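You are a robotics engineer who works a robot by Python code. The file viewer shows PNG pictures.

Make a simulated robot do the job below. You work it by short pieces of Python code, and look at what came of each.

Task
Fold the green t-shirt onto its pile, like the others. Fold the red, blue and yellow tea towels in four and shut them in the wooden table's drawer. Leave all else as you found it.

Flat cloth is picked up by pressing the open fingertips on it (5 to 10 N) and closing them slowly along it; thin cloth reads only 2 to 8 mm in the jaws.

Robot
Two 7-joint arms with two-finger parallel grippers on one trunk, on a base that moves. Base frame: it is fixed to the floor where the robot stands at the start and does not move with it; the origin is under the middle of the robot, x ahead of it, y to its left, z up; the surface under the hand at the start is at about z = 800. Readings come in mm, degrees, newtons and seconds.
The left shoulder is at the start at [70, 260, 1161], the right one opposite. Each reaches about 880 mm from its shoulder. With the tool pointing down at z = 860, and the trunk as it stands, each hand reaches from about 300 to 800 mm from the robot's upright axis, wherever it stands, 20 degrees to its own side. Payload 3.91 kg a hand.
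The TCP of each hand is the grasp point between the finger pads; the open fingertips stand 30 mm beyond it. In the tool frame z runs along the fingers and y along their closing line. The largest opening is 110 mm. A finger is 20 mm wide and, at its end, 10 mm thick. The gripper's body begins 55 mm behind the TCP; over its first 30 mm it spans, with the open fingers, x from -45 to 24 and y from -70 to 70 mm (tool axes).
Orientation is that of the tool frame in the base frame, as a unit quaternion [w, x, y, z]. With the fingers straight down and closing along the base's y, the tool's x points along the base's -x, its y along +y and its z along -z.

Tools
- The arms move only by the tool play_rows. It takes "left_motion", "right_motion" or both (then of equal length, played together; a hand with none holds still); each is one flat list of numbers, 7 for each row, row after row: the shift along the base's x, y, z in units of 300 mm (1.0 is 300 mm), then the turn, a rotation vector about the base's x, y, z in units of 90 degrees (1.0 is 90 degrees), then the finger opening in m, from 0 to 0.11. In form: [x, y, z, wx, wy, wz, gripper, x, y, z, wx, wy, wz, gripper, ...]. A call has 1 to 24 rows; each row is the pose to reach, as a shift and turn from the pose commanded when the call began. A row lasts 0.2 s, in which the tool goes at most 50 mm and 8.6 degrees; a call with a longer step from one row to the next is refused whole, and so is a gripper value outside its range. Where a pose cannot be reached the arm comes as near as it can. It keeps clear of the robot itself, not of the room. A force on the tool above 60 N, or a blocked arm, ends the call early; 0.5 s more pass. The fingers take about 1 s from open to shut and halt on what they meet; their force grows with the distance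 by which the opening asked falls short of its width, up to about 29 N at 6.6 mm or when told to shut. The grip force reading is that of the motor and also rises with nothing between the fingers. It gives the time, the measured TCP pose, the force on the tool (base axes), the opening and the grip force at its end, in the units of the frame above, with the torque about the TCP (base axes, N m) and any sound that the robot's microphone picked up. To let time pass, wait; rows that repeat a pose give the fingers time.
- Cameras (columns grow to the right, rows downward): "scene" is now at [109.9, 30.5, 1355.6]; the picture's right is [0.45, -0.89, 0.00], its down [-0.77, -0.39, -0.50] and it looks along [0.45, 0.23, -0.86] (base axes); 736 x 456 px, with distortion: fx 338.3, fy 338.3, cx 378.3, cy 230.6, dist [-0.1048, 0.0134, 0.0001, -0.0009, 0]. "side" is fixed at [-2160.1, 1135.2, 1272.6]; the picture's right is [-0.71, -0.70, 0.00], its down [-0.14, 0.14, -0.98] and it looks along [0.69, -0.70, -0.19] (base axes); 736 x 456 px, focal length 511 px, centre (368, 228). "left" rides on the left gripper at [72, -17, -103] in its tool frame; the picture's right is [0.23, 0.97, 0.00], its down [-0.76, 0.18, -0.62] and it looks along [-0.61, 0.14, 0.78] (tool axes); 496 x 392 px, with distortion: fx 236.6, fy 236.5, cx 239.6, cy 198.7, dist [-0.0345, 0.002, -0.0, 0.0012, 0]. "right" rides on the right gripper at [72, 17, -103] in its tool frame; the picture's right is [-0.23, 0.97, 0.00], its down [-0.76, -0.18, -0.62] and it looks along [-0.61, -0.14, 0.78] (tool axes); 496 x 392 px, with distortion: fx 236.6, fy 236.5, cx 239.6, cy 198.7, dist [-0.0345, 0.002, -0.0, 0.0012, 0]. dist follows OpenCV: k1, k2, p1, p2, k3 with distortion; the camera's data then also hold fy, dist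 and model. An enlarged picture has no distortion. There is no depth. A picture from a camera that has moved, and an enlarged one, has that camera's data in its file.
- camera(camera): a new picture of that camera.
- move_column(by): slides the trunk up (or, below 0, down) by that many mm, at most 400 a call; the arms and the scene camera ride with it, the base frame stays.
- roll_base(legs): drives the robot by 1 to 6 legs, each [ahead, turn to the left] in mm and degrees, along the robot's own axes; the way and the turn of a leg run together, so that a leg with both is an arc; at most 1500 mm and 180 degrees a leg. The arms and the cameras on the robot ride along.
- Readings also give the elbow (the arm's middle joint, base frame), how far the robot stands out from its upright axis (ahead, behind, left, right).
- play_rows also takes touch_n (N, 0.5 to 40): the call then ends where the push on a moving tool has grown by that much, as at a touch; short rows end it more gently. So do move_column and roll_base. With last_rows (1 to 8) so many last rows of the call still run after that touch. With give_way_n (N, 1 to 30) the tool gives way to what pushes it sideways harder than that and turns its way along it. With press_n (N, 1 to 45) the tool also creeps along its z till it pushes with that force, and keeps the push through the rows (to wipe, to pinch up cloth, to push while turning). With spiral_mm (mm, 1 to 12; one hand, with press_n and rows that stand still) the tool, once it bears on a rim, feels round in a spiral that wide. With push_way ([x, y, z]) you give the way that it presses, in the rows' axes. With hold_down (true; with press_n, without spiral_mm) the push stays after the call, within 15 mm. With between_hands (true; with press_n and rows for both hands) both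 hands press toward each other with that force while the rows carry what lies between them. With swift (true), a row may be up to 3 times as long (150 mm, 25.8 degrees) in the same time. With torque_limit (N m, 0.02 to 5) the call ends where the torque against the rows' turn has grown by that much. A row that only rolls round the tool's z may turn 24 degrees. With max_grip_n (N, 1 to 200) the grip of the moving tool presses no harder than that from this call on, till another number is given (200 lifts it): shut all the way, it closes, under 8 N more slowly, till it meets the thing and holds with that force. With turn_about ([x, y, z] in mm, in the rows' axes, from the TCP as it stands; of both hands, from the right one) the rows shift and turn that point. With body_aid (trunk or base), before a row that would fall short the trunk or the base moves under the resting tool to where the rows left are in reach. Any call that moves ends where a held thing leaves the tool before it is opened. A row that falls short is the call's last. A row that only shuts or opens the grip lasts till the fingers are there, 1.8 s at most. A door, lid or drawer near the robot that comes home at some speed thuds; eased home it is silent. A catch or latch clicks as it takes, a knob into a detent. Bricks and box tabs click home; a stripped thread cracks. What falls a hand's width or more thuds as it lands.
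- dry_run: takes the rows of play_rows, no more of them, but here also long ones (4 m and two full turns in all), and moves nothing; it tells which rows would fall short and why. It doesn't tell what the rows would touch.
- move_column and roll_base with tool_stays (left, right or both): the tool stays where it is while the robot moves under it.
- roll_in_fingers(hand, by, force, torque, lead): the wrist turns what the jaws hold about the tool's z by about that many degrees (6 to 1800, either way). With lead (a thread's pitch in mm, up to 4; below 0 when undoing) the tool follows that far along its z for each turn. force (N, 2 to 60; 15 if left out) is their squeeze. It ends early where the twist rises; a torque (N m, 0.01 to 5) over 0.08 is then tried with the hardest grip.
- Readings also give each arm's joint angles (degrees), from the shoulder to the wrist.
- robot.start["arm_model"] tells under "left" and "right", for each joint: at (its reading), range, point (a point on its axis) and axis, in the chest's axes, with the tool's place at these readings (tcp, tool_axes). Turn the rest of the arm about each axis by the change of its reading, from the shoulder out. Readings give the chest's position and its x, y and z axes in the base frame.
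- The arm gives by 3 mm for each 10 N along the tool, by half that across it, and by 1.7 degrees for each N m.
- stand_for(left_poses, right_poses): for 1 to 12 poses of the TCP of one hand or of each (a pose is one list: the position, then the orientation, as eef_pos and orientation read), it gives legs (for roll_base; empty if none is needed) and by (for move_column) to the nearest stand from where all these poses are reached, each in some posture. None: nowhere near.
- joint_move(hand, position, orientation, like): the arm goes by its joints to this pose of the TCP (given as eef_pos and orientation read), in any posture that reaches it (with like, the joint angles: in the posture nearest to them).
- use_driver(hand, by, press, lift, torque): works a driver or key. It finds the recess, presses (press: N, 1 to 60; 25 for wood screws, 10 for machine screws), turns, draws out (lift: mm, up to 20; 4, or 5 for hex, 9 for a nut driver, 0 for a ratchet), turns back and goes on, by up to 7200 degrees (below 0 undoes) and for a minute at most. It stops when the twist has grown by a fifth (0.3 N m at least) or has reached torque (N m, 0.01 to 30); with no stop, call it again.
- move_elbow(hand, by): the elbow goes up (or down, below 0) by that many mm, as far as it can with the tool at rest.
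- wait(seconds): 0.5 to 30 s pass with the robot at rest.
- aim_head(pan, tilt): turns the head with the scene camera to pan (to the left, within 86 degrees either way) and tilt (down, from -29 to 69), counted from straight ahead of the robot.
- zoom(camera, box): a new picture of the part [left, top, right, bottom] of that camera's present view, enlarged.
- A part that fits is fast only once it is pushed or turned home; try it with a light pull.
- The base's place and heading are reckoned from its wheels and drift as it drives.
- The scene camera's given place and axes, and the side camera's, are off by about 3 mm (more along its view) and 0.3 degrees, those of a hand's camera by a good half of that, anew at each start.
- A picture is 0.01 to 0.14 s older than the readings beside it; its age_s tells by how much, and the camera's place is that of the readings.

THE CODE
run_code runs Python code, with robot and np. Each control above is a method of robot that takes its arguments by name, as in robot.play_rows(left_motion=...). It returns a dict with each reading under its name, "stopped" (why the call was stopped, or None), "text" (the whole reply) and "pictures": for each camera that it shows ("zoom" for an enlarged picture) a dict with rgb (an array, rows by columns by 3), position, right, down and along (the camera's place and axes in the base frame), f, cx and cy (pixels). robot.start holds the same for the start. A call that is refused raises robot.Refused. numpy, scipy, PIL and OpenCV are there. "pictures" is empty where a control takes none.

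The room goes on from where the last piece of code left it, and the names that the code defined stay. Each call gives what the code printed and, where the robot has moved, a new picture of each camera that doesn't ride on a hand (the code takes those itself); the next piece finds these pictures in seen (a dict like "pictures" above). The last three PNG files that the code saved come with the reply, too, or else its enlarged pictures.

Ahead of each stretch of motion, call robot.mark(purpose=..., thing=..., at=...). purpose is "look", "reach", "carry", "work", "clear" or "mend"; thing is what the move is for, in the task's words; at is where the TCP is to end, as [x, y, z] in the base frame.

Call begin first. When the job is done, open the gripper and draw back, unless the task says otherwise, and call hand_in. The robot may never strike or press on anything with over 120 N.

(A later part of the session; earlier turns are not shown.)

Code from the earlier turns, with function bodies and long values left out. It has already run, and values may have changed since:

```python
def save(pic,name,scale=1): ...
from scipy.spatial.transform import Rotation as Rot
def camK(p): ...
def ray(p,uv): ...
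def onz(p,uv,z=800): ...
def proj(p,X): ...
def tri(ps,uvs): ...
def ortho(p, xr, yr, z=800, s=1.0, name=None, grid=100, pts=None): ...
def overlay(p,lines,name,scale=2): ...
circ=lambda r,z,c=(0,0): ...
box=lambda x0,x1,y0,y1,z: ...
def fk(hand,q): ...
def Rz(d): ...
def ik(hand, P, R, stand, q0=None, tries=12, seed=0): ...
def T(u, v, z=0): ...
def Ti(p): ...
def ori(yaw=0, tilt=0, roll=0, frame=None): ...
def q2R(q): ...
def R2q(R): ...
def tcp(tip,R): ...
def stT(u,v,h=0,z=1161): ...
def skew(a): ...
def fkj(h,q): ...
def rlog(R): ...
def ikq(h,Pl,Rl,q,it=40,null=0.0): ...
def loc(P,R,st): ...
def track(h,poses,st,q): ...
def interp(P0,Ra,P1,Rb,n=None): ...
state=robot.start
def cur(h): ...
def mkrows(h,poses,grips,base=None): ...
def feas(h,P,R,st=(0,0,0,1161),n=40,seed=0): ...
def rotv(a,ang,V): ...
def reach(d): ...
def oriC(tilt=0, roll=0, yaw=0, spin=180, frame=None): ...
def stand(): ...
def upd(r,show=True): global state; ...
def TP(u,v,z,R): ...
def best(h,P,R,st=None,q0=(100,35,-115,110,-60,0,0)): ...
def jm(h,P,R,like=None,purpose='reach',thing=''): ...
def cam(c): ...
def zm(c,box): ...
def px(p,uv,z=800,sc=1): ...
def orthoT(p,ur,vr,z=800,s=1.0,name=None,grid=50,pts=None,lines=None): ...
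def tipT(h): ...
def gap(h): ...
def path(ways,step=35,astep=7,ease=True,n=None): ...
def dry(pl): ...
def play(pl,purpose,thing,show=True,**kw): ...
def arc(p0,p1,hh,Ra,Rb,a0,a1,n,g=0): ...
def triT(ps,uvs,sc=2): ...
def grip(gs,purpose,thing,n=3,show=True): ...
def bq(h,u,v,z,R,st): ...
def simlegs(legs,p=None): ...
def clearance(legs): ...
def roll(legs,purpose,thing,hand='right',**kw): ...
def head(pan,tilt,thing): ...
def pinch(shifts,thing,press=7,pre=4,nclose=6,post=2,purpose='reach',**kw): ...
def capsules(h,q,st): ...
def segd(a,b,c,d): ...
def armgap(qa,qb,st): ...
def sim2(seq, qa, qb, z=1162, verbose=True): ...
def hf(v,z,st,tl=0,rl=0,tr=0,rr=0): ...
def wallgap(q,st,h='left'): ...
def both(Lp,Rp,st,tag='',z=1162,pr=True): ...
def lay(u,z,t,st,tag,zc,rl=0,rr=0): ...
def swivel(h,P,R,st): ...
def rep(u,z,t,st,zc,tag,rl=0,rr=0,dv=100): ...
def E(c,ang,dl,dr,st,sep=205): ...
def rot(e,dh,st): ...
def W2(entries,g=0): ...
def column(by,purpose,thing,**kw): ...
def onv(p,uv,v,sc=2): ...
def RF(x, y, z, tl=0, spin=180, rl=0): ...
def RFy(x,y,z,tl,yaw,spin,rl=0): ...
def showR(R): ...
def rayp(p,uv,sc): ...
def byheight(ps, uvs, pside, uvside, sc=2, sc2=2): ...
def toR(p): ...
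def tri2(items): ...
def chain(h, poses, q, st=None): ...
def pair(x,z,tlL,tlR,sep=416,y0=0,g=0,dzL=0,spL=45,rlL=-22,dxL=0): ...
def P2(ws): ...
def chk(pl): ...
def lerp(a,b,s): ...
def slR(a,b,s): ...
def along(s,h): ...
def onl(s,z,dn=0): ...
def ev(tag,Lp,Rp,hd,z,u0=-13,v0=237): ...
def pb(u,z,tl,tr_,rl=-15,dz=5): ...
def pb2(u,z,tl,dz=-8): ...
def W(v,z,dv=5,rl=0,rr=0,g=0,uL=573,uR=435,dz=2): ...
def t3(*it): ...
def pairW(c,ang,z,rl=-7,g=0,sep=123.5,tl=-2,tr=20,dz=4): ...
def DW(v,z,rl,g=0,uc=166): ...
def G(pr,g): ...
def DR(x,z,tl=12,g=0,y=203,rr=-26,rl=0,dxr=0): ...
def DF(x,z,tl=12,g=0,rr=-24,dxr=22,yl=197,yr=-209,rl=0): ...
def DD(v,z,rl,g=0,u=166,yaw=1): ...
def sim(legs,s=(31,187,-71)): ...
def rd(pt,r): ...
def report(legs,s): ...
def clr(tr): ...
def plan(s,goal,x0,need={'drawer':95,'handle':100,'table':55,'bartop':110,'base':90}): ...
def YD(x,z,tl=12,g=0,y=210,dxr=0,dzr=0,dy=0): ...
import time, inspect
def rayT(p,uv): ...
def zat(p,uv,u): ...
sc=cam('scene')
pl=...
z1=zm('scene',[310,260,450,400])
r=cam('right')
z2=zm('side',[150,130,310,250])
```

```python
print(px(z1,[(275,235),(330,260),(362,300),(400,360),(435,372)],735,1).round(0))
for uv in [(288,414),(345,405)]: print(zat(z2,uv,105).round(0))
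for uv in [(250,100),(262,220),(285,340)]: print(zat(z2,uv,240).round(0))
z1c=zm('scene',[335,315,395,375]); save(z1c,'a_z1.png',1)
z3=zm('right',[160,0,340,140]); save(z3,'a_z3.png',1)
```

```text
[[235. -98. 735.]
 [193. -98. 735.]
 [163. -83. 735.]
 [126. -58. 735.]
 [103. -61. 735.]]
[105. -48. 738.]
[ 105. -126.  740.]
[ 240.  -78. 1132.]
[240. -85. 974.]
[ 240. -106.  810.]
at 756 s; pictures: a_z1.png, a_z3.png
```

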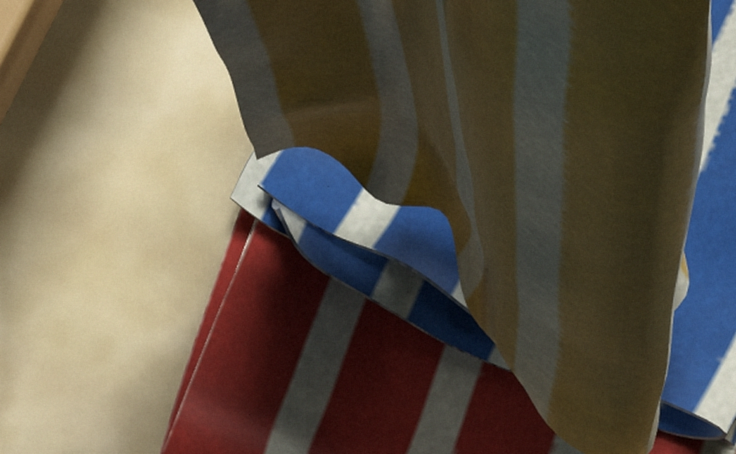

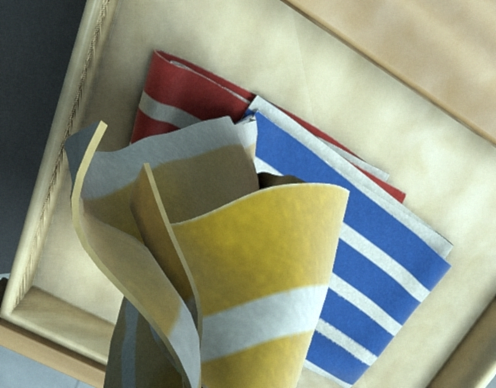

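```python
pl=path({'right':[DD(-102,1146,0,u=198,yaw=44),DD(-117,1126,0,u=208,yaw=43),DD(-156,1092,0,u=218,yaw=36),DD(-220,1038,0,u=220,yaw=22)]},step=14,astep=4)
print(chk(pl))
play(pl,'work','yellow tea towel')
z1=zm('scene',[320,250,460,390]); save(z1,'a_z1.png',1)
o=orthoT(z1,(-20,320),(-400,40),z=710,s=2.0,name='a_o.png')
r=cam('right'); save(r,'a_right.png',2)
```

```text
dry(16 rows): every row is in reach
True
t=760.0 stopped: None | base uv [ 25. 232.] hd -69.6 chest z 1233.5
   left tip uvz [ 507.8 -127.7 1019.9] F [-0.4, -1.3, -0.2] gap 30.0 grip 0.0 q [ 122   48 -122  122  -68    0   20]
   right tip uvz [ 220.1 -220.2 1037.6] F [0.6, 0.6, 0.1] gap 3.2 grip 29.2 q [ 122   -7 -118   90  -57   31  -83]
   ["right joints allow a turn about the tool's z of: [260.0, -100.0]"]
at 761 s; pictures: scene, side, a_z1.png, a_o.png, a_right.png
```

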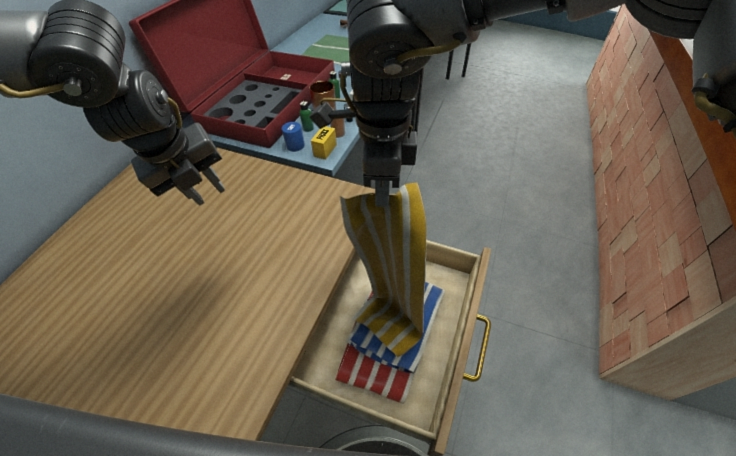

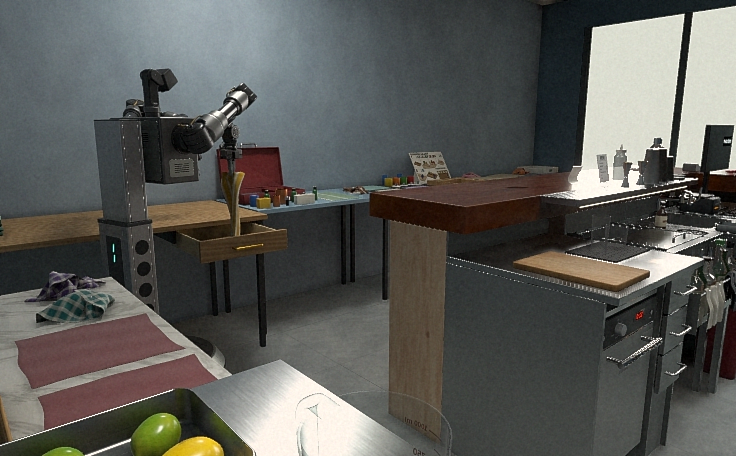

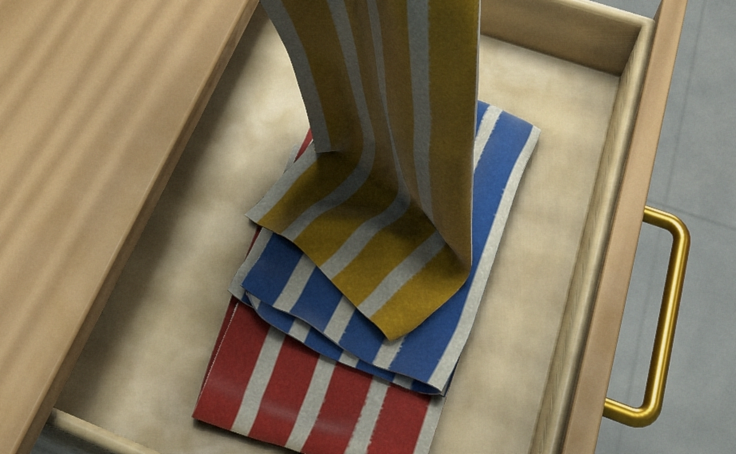

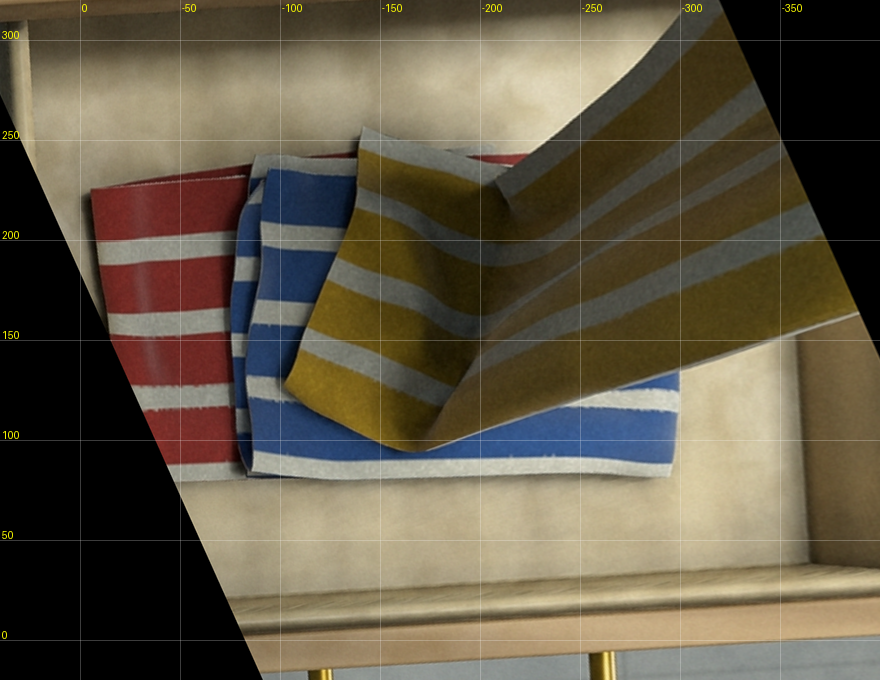

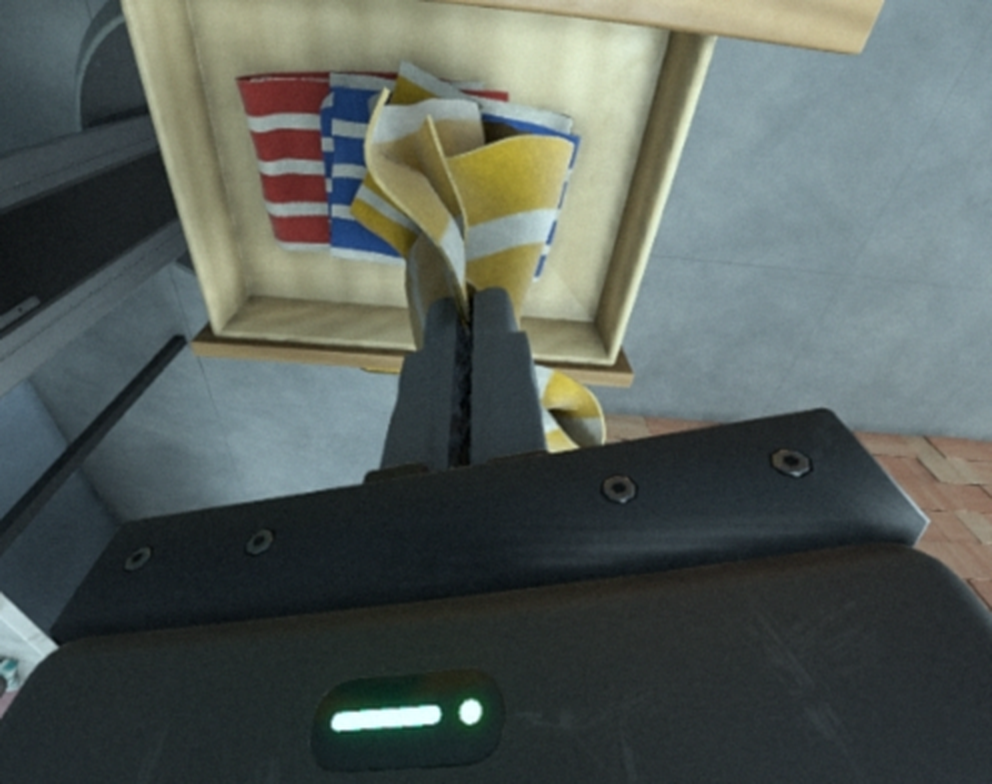

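```python
Lw=(np.array([495.,-135,1015]),oriC(-25,0,-20,180),30)
pl=path({'right':[DD(-170,1095,0,u=205,yaw=26),DD(-125,1150,0,u=192,yaw=28),DD(-98,1208,0,u=182,yaw=30)],'left':[Lw]},step=18,astep=5,n=14)
print(chk(pl))
```

```text
Traceback (most recent call last):
  File "code284", line 2, in <module>
    pl=path({'right':[DD(-170,1095,0,u=205,yaw=26),DD(-125,1150,0,u=192,yaw=28),DD(-98,1208,0,u=182,yaw=30)],'left':[Lw]},step=18,astep=5,n=14)
  File "code15", line 15, in path
    d=max(d,np.linalg.norm(tcp(T(*w[i+1][0]),w[i+1][1])-tcp(T(*w[i][0]),w[i][1]))/step,np.degrees(Rot.from_matrix(w[i+1][1]@w[i][1].T).magnitude())/astep,abs(w[i+1][2]-w[i][2])/30)
                                  ~^^^^^
IndexError: list index out of range
at 761 s; pictures: none, as the robot has not moved
```

```python
from scipy.spatial.transform import Slerp
def curR(h):
    q=state[h+'_orientation']; return Rot.from_quat([q[1],q[2],q[3],q[0]]).as_matrix()
def interpW(h,W,n):
    p0=tipT(h); s=Slerp([0,1],Rot.from_matrix([curR(h),W[1]]))
    return [(p0+(np.array(W[0])-p0)*(i+1)/n, s((i+1)/n).as_matrix(), W[2]) for i in range(n)]
pl=path({'right':[DD(-170,1095,0,u=205,yaw=26),DD(-125,1150,0,u=192,yaw=28),DD(-98,1208,0,u=182,yaw=30)],'left':interpW('left',Lw,3)},step=18,astep=5)
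ok=chk(pl); print(ok)
if ok:
    play(pl,'mend','yellow tea towel')
    time.sleep(3)
    z1=zm('scene',[310,260,450,400]); save(z1,'a_z1.png',1)
    l=cam('left'); save(l,'a_left.png',2)
    z2=zm('side',[150,130,310,250]); save(z2,'a_z2.png',1)
```

```text
dry(14 rows): every row is in reach
True
t=764.1 stopped: None | base uv [ 25. 232.] hd -69.6 chest z 1233.6
   left tip uvz [ 495.2 -134.9 1015.7] F [-0.6, -1.1, 0.3] gap 30.0 grip 0.0 q [ 114   40 -123   87  -72   44    5]
   right tip uvz [ 181.7  -97.  1208.8] F [0.1, 0.3, -0.1] gap 3.2 grip 28.7 q [ 143   -1 -100  104  -62   48  -76]
   ["left joints allow a turn about the tool's z of: [180.0, -170.0]", "right joints allow a turn about the tool's z of: [250.0, -110.0]"]
at 766 s; pictures: scene, side, a_z1.png, a_left.png, a_z2.png
```

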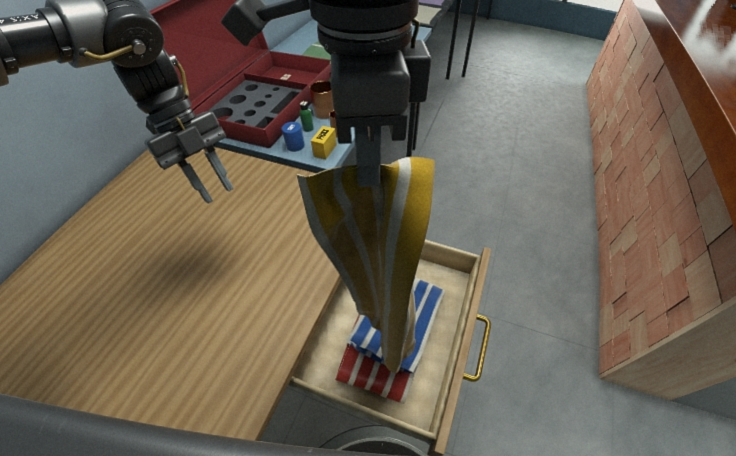

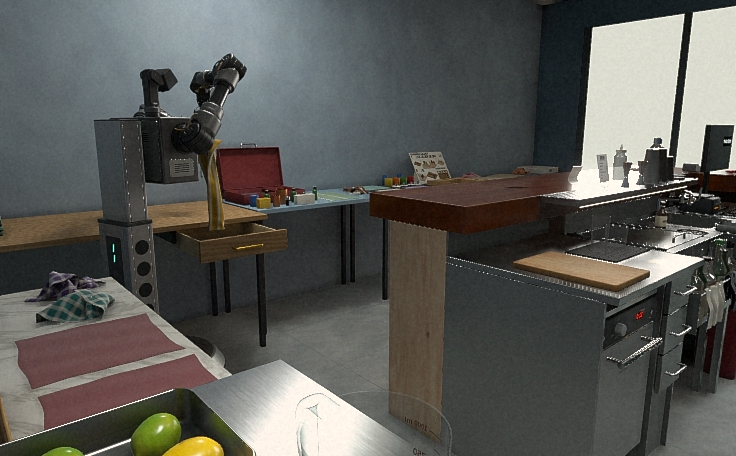

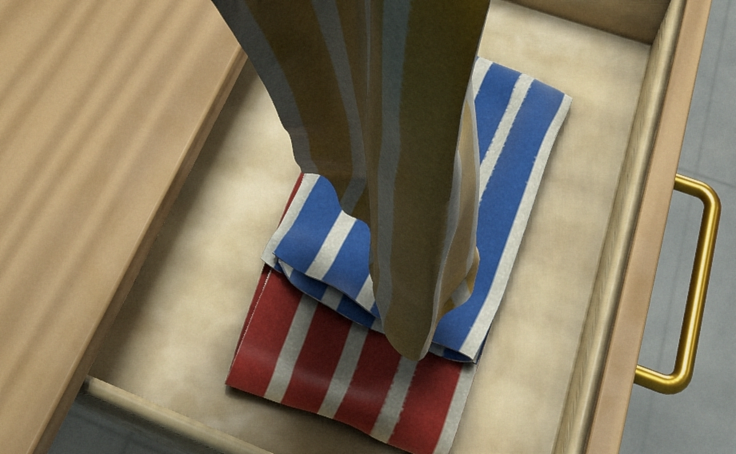

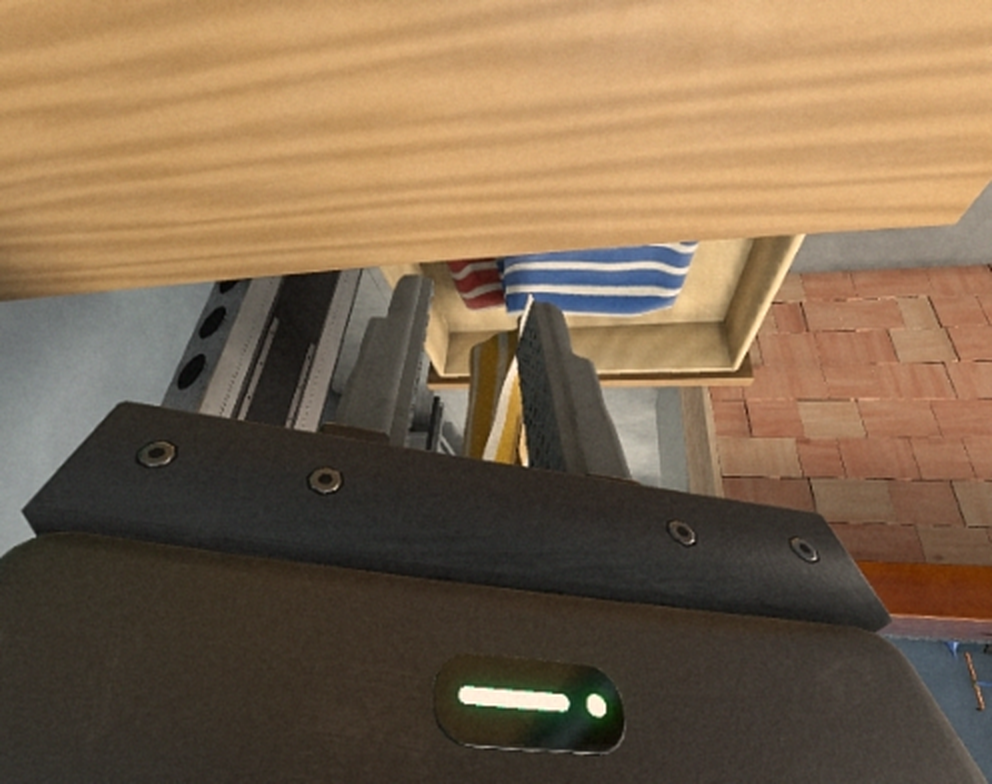

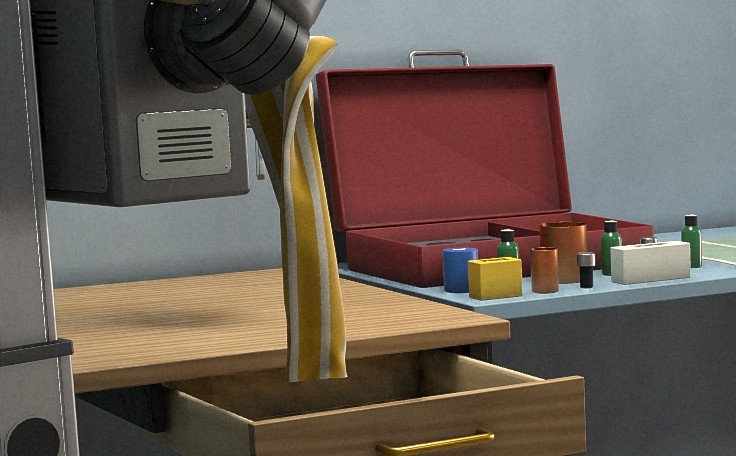

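```python
from PIL import Image
ims=[z1['rgb']]
for i in range(3):
    r_=robot.wait(seconds=1.5)
    ims.append(zm('scene',[310,260,450,400])['rgb'])
    print(r_['clock'])
Image.fromarray(np.hstack([im[:,200:560] for im in ims]).astype('uint8')).save('a_seq.png')
print(px(z1,[(305,170),(345,212),(378,315),(410,360),(478,285)],775,1).round(0))
z3=zm('left',[200,120,320,240]); save(z3,'a_z3.png',1)
```

```text
767.4
768.9
770.4
[[ 227. -133.  775.]
 [ 191. -118.  775.]
 [ 145.  -67.  775.]
 [ 117.  -51.  775.]
 [  96. -109.  775.]]
at 770 s; pictures: scene, side, a_seq.png, a_z3.png
```

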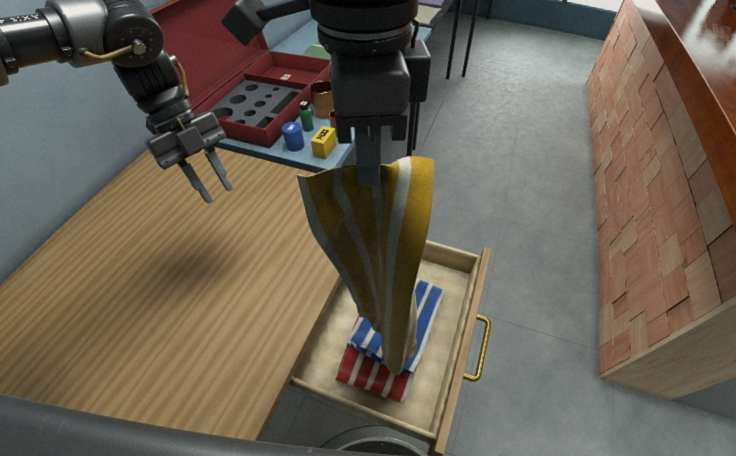

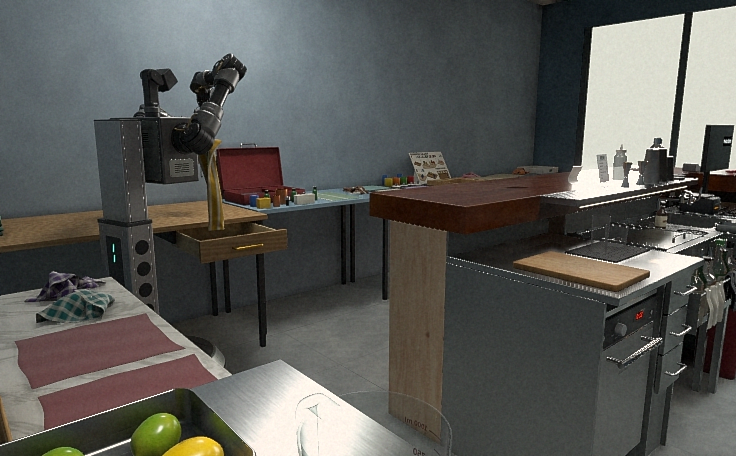

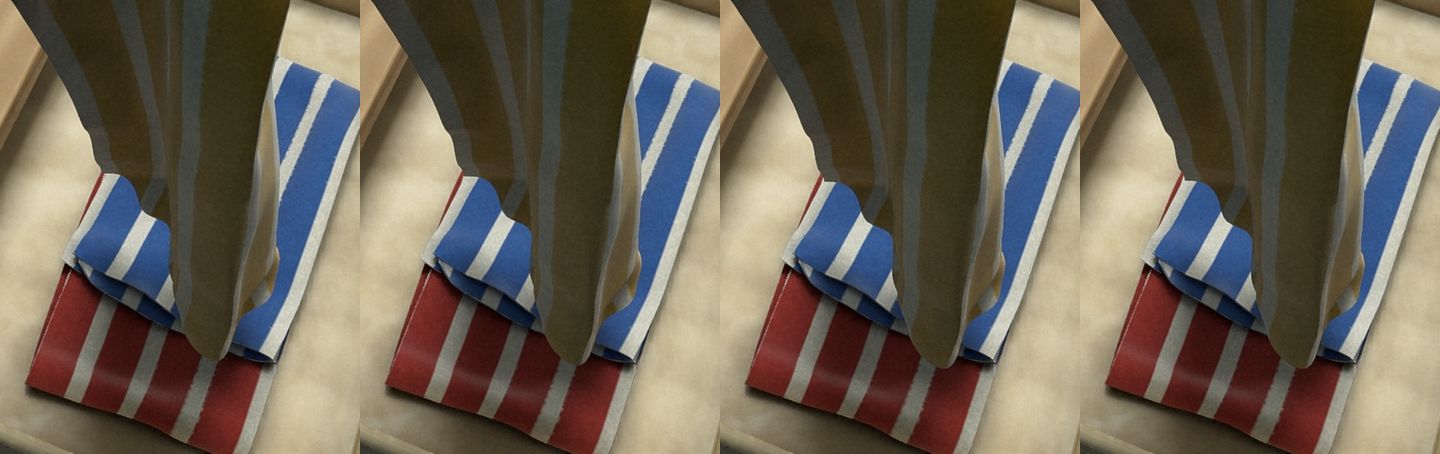

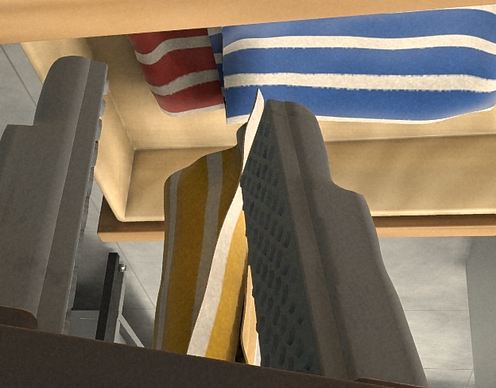

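```python
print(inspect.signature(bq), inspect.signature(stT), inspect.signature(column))
print(np.round(DD(-100,1160,0)[1],2), np.round(oriC(0,0,1,0),2), np.round(oriC(0,0,1,180),2), np.round(DD(-100,1160,10)[1],2),sep='\n')
for hd in (-45,-35):
    s=stT(25,232,hd,1234)
    print('hd',hd)
    for nm,W in [('td',DD(-360,1250,0,u=420,yaw=20)),('mid',DD(-100,1080,0,u=420)),('end',DD(170,815,0,u=420)),('end+',DD(200,815,10,u=420)),('pin',DD(-270,809,0,u=420)),
                 ('d0',DD(-100,1160,0,u=170)),('d1',DD(-230,1025,0,u=170)),('d2',DD(-361,866,0,u=170)),('d3',DD(-132,717,-10,u=170)),('d4',DD(-74,715,0,u=170)),
                 ('h0',(np.array([-25,-180,718]),oriC(50,0,2,90))),('h1',(np.array([296,-172,718]),oriC(50,0,2,90)))]:
        try: print(nm, bq('right',*W[0],W[1],s))
        except Exception as e: print(nm,'ERR',e)
```

```text
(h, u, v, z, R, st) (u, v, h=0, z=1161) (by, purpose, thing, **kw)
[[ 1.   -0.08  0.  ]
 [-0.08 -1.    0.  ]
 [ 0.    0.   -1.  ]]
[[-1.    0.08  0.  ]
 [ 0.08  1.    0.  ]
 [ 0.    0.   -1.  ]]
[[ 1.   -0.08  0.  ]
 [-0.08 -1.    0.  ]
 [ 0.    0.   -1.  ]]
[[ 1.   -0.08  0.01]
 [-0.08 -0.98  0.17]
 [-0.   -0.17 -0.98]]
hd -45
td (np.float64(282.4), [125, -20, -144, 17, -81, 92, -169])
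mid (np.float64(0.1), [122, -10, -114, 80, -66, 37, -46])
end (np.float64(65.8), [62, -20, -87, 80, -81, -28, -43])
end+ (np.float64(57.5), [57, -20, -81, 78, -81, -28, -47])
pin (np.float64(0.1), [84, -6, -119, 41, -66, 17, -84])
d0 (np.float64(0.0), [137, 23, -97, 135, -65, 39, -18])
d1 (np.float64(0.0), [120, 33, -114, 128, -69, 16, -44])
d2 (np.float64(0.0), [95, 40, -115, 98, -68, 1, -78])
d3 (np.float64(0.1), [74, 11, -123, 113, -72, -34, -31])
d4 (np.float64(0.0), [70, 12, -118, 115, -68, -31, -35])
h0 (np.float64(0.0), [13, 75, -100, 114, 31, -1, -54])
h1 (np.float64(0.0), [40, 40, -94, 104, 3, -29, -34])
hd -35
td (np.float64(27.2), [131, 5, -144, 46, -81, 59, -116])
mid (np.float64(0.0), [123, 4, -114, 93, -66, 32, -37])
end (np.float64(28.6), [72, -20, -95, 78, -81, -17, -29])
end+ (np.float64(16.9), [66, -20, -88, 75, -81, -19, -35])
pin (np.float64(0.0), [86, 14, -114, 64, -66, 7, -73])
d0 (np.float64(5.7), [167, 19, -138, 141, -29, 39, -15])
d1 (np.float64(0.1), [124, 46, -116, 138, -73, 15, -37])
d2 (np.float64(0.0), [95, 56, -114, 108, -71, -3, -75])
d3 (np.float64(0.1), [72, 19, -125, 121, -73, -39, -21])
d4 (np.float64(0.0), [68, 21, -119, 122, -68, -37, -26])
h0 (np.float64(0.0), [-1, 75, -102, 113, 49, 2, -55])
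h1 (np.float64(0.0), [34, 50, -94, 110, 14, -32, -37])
at 770 s; pictures: none, as the robot has not moved
```

```python
for hd,cz in ((-21,1234),(-21,1300),(-28,1300),(-14,1270)):
    s=stT(25,232,hd,cz)
    print('hd',hd,cz)
    for nm,W in [('td',DD(-340,1255,0,u=400,yaw=25)),('td2',DD(-300,1235,0,u=400,yaw=20)),('mid',DD(-50,1080,0,u=405)),('end',DD(200,815,0,u=410)),('end-',DD(200,815,-15,u=410)),('pin',DD(-230,809,0,u=405)),('up',DD(-150,1250,0,u=400))]:
        e,q=bq('right',*W[0],W[1],s); print('  ',nm,round(float(e),1),q)
```

```text
hd -21 1234
   td 15.3 [145, 27, -144, 75, -81, 49, -106]
   td2 0.1 [145, 26, -142, 80, -81, 50, -96]
   mid 0.0 [125, 18, -112, 115, -67, 26, -16]
   end 0.1 [85, -20, -112, 87, -70, -4, -5]
   end- 39.7 [81, -20, -107, 85, -81, -9, -6]
   pin 0.0 [86, 37, -112, 94, -66, -4, -55]
   up 0.1 [148, 21, -126, 97, -75, 51, -47]
hd -21 1300
   td 0.1 [139, 31, -140, 78, -81, 43, -104]
   td2 0.1 [138, 33, -133, 88, -79, 39, -87]
   mid 0.0 [117, 18, -113, 117, -66, 17, -15]
   end 0.1 [73, -19, -111, 77, -72, -12, -15]
   end- 37.7 [69, -20, -107, 75, -81, -20, -15]
   pin 0.0 [77, 35, -109, 85, -63, -9, -62]
   up 0.0 [140, 26, -121, 105, -73, 41, -39]
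hd -28 1300
   td 0.1 [134, 20, -140, 69, -78, 49, -107]
   td2 0.1 [133, 22, -132, 79, -76, 43, -91]
   mid 0.0 [116, 9, -112, 109, -65, 19, -20]
   end 13.8 [62, -20, -96, 70, -81, -26, -30]
   end- 58.7 [63, -20, -101, 74, -81, -29, -25]
   pin 0.0 [78, 24, -110, 76, -63, -5, -66]
   up 0.0 [137, 16, -120, 97, -71, 43, -43]
hd -14 1270
   td 18.8 [150, 41, -144, 88, -81, 40, -98]
   td2 0.1 [149, 39, -142, 93, -81, 41, -87]
   mid 0.0 [122, 27, -113, 124, -68, 19, -9]
   end 0.1 [81, -13, -113, 90, -69, -9, -2]
   end- 16.3 [78, -20, -113, 82, -81, -9, -1]
   pin 0.0 [80, 47, -109, 97, -64, -10, -56]
   up 0.0 [147, 33, -124, 109, -77, 44, -38]
at 770 s; pictures: none, as the robot has not moved
```

```python
print(report([[0,48.6]],None) if False else clearance([[0,48.6]]))
column(70,'mend','yellow tea towel')
print(tipT('right'))
roll([[0,48.6]],'mend','yellow tea towel')
pl=path({'right':[DD(-100,1274,0,u=400,yaw=72),DD(-335,1268,0,u=400,yaw=66)]},step=30,astep=5)
print(chk(pl))
```

```text
end [ 24.9 232.4 -21.1] column (array([-176.,  150.]), array([109., 434.])) arms (array([ -77., -139.]), array([634., 558.]))
None
t=771.8 stopped: None | base uv [ 25. 232.] hd -69.6 chest z 1304.0
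   left tip uvz [ 495.2 -135.2 1084.6] F [-0.5, -1.1, 0.4] gap 30.0 grip 0.0 q [ 114   40 -124   87  -71   44    5]
   right tip uvz [ 182.6  -97.6 1277.9] F [0.3, 0.4, 0.2] gap 3.2 grip 28.9 q [ 143   -2 -100  104  -61   48  -76]
[ 182.55863107  -97.60537632 1277.90060006]
t=774.6 stopped: None | base uv [ 24. 234.] hd -23.9 chest z 1303.9
   left tip uvz [ 618.2  314.5 1084.8] F [0.8, -1.2, 0.2] gap 30.0 grip 0.1 q [ 114   40 -124   87  -71   44    5]
   right tip uvz [ 373.5  115.9 1278.3] F [-0.1, 0.3, 0.3] gap 3.2 grip 28.9 q [ 143   -2 -100  104  -61   48  -76]
dry(18 rows): every row is in reach
True
at 775 s; pictures: scene, side
```

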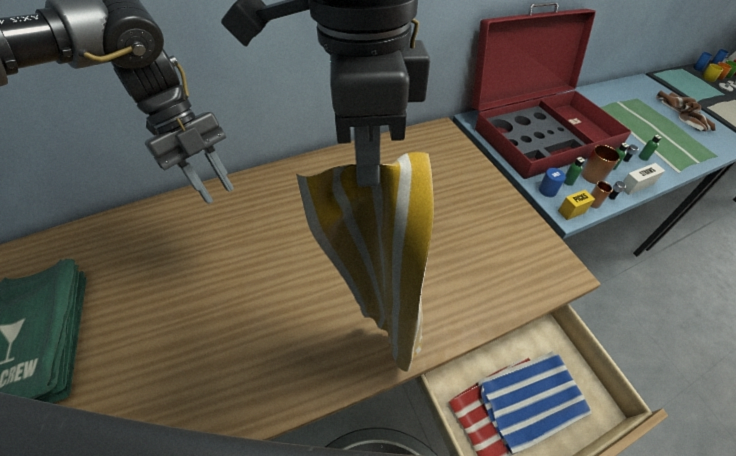

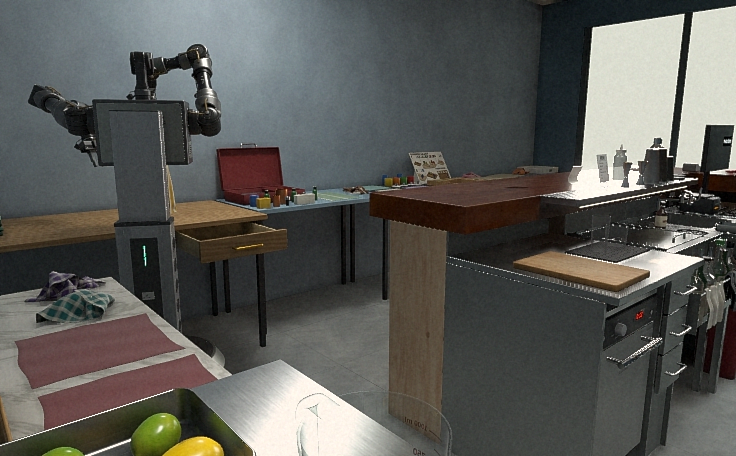

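```python
pl=path({'right':[DD(-100,1276,0,u=405,yaw=72),DD(-335,1268,0,u=410,yaw=66)]},step=30,astep=5)
ok=chk(pl)
if ok:
    play(pl,'mend','yellow tea towel')
    time.sleep(2)
    sc=cam('scene'); save(sc,'a_scene.png',2)
    o=orthoT(sc,(250,700),(-500,300),z=825,s=1.4,name='a_o.png')
    l=cam('left'); save(l,'a_left.png',2)
```

```text
dry(18 rows): every row is in reach
t=781.6 stopped: None | base uv [ 24. 234.] hd -23.9 chest z 1303.1
   left tip uvz [ 618.   315.  1084.8] F [0.5, -1.3, 0.2] gap 30.0 grip 0.1 q [ 114   40 -124   87  -71   44    5]
   right tip uvz [ 409.1 -334.5 1268.3] F [0.0, 0.7, 0.0] gap 3.2 grip 29.1 q [ 139   22 -148   73  -73   52 -144]
   ["right joints allow a turn about the tool's z of: [320.0, -20.0]"]
at 785 s; pictures: scene, side, a_scene.png, a_o.png, a_left.png
```

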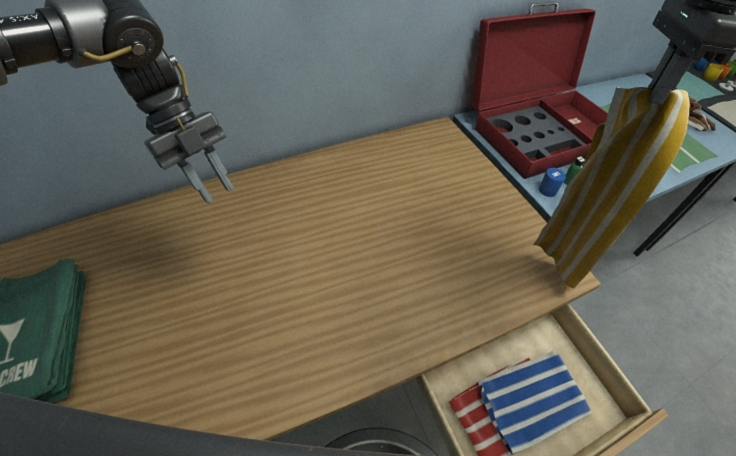

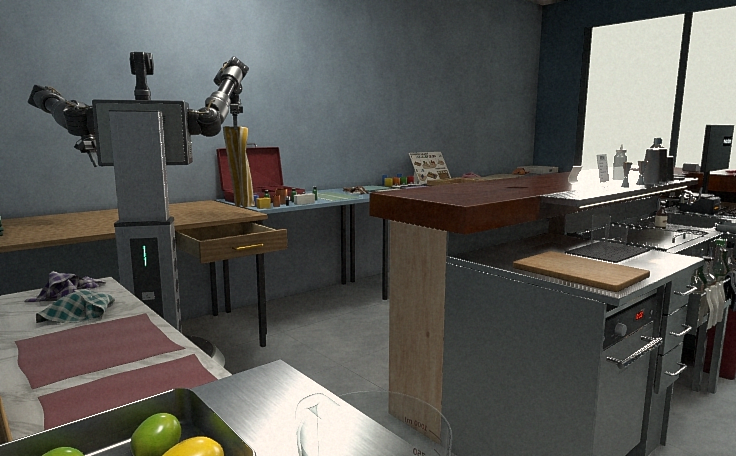

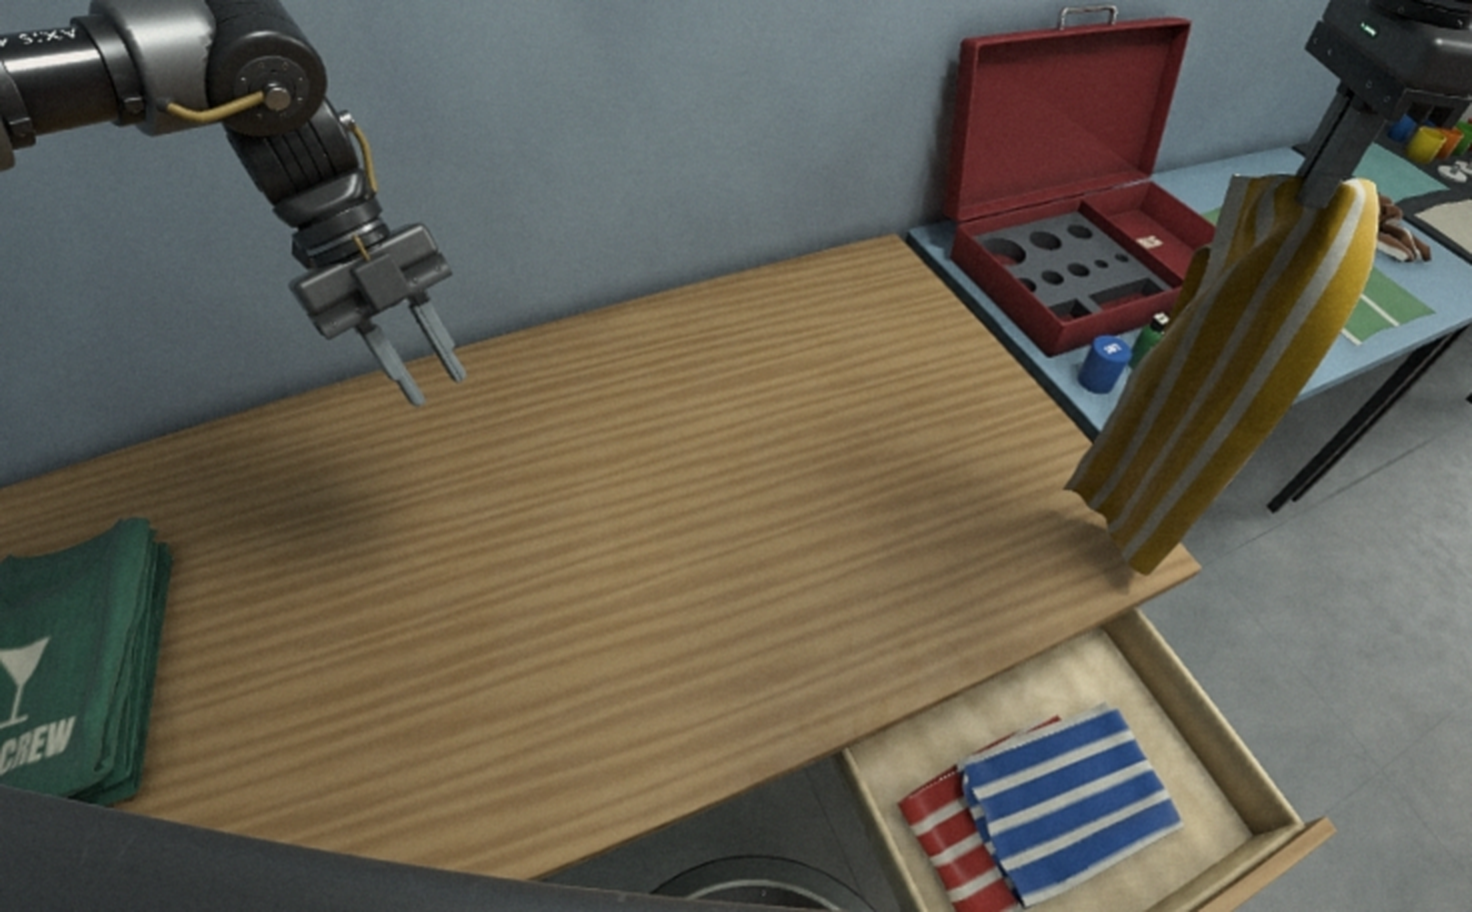

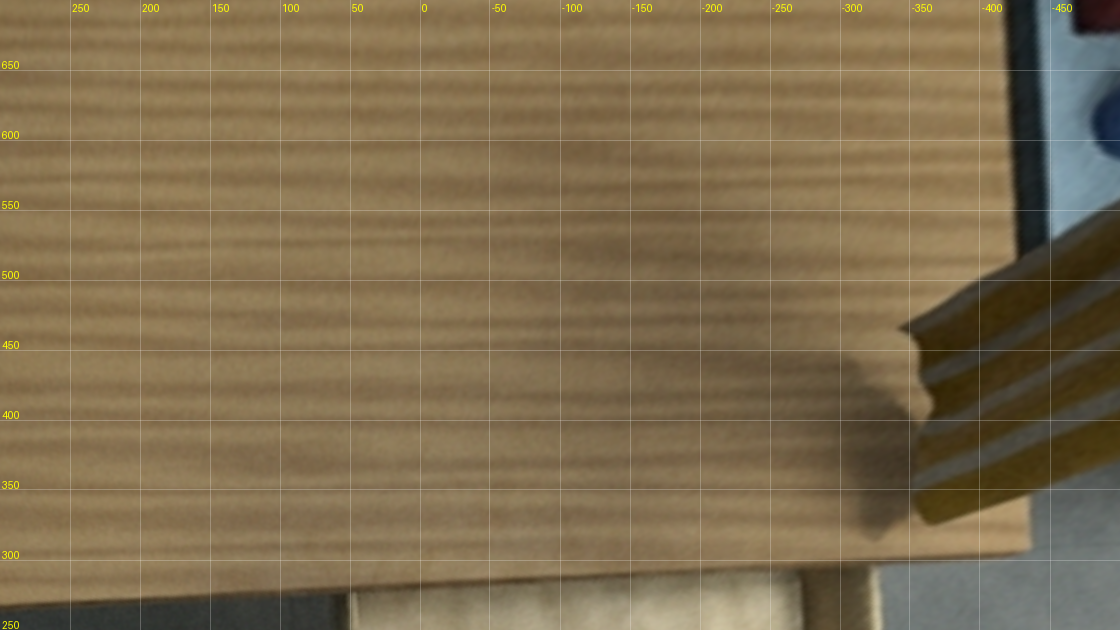

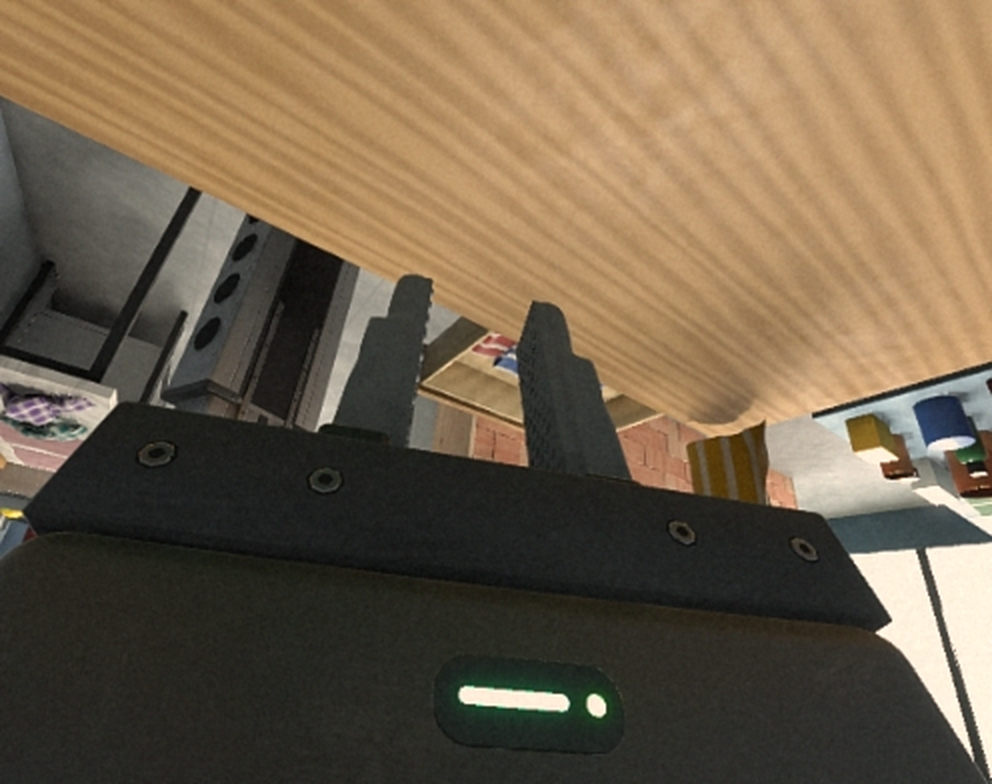

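```python
pl=path({'right':[DD(-318,1238,0,u=412,yaw=62),DD(-268,1215,0,u=412,yaw=48),DD(-188,1178,0,u=412,yaw=28),DD(-50,1068,0,u=410,yaw=8),DD(60,955,0,u=408,yaw=2)]},step=24,astep=6)
ok=chk(pl)
if ok:
    play(pl,'mend','yellow tea towel')
    sc=cam('scene'); save(sc,'a_scene.png',2)
    o=orthoT(sc,(250,600),(-400,250),z=803,s=1.8,name='a_o.png')
    r=cam('right'); save(r,'a_right.png',2)
```

```text
dry(24 rows): every row is in reach
t=791.4 stopped: None | base uv [ 24. 234.] hd -23.9 chest z 1305.3
   left tip uvz [ 618.3  315.4 1084.6] F [0.6, -0.9, 0.0] gap 30.0 grip 0.1 q [ 114   40 -124   87  -71   44    5]
   right tip uvz [408.4  61.3 955.5] F [0.0, 0.2, 0.2] gap 3.2 grip 29.4 q [ 100   -3 -115  105  -63    3   -9]
   ["right joints allow a turn about the tool's z of: [180.0, -170.0]"]
at 791 s; pictures: scene, side, a_scene.png, a_o.png, a_right.png
```

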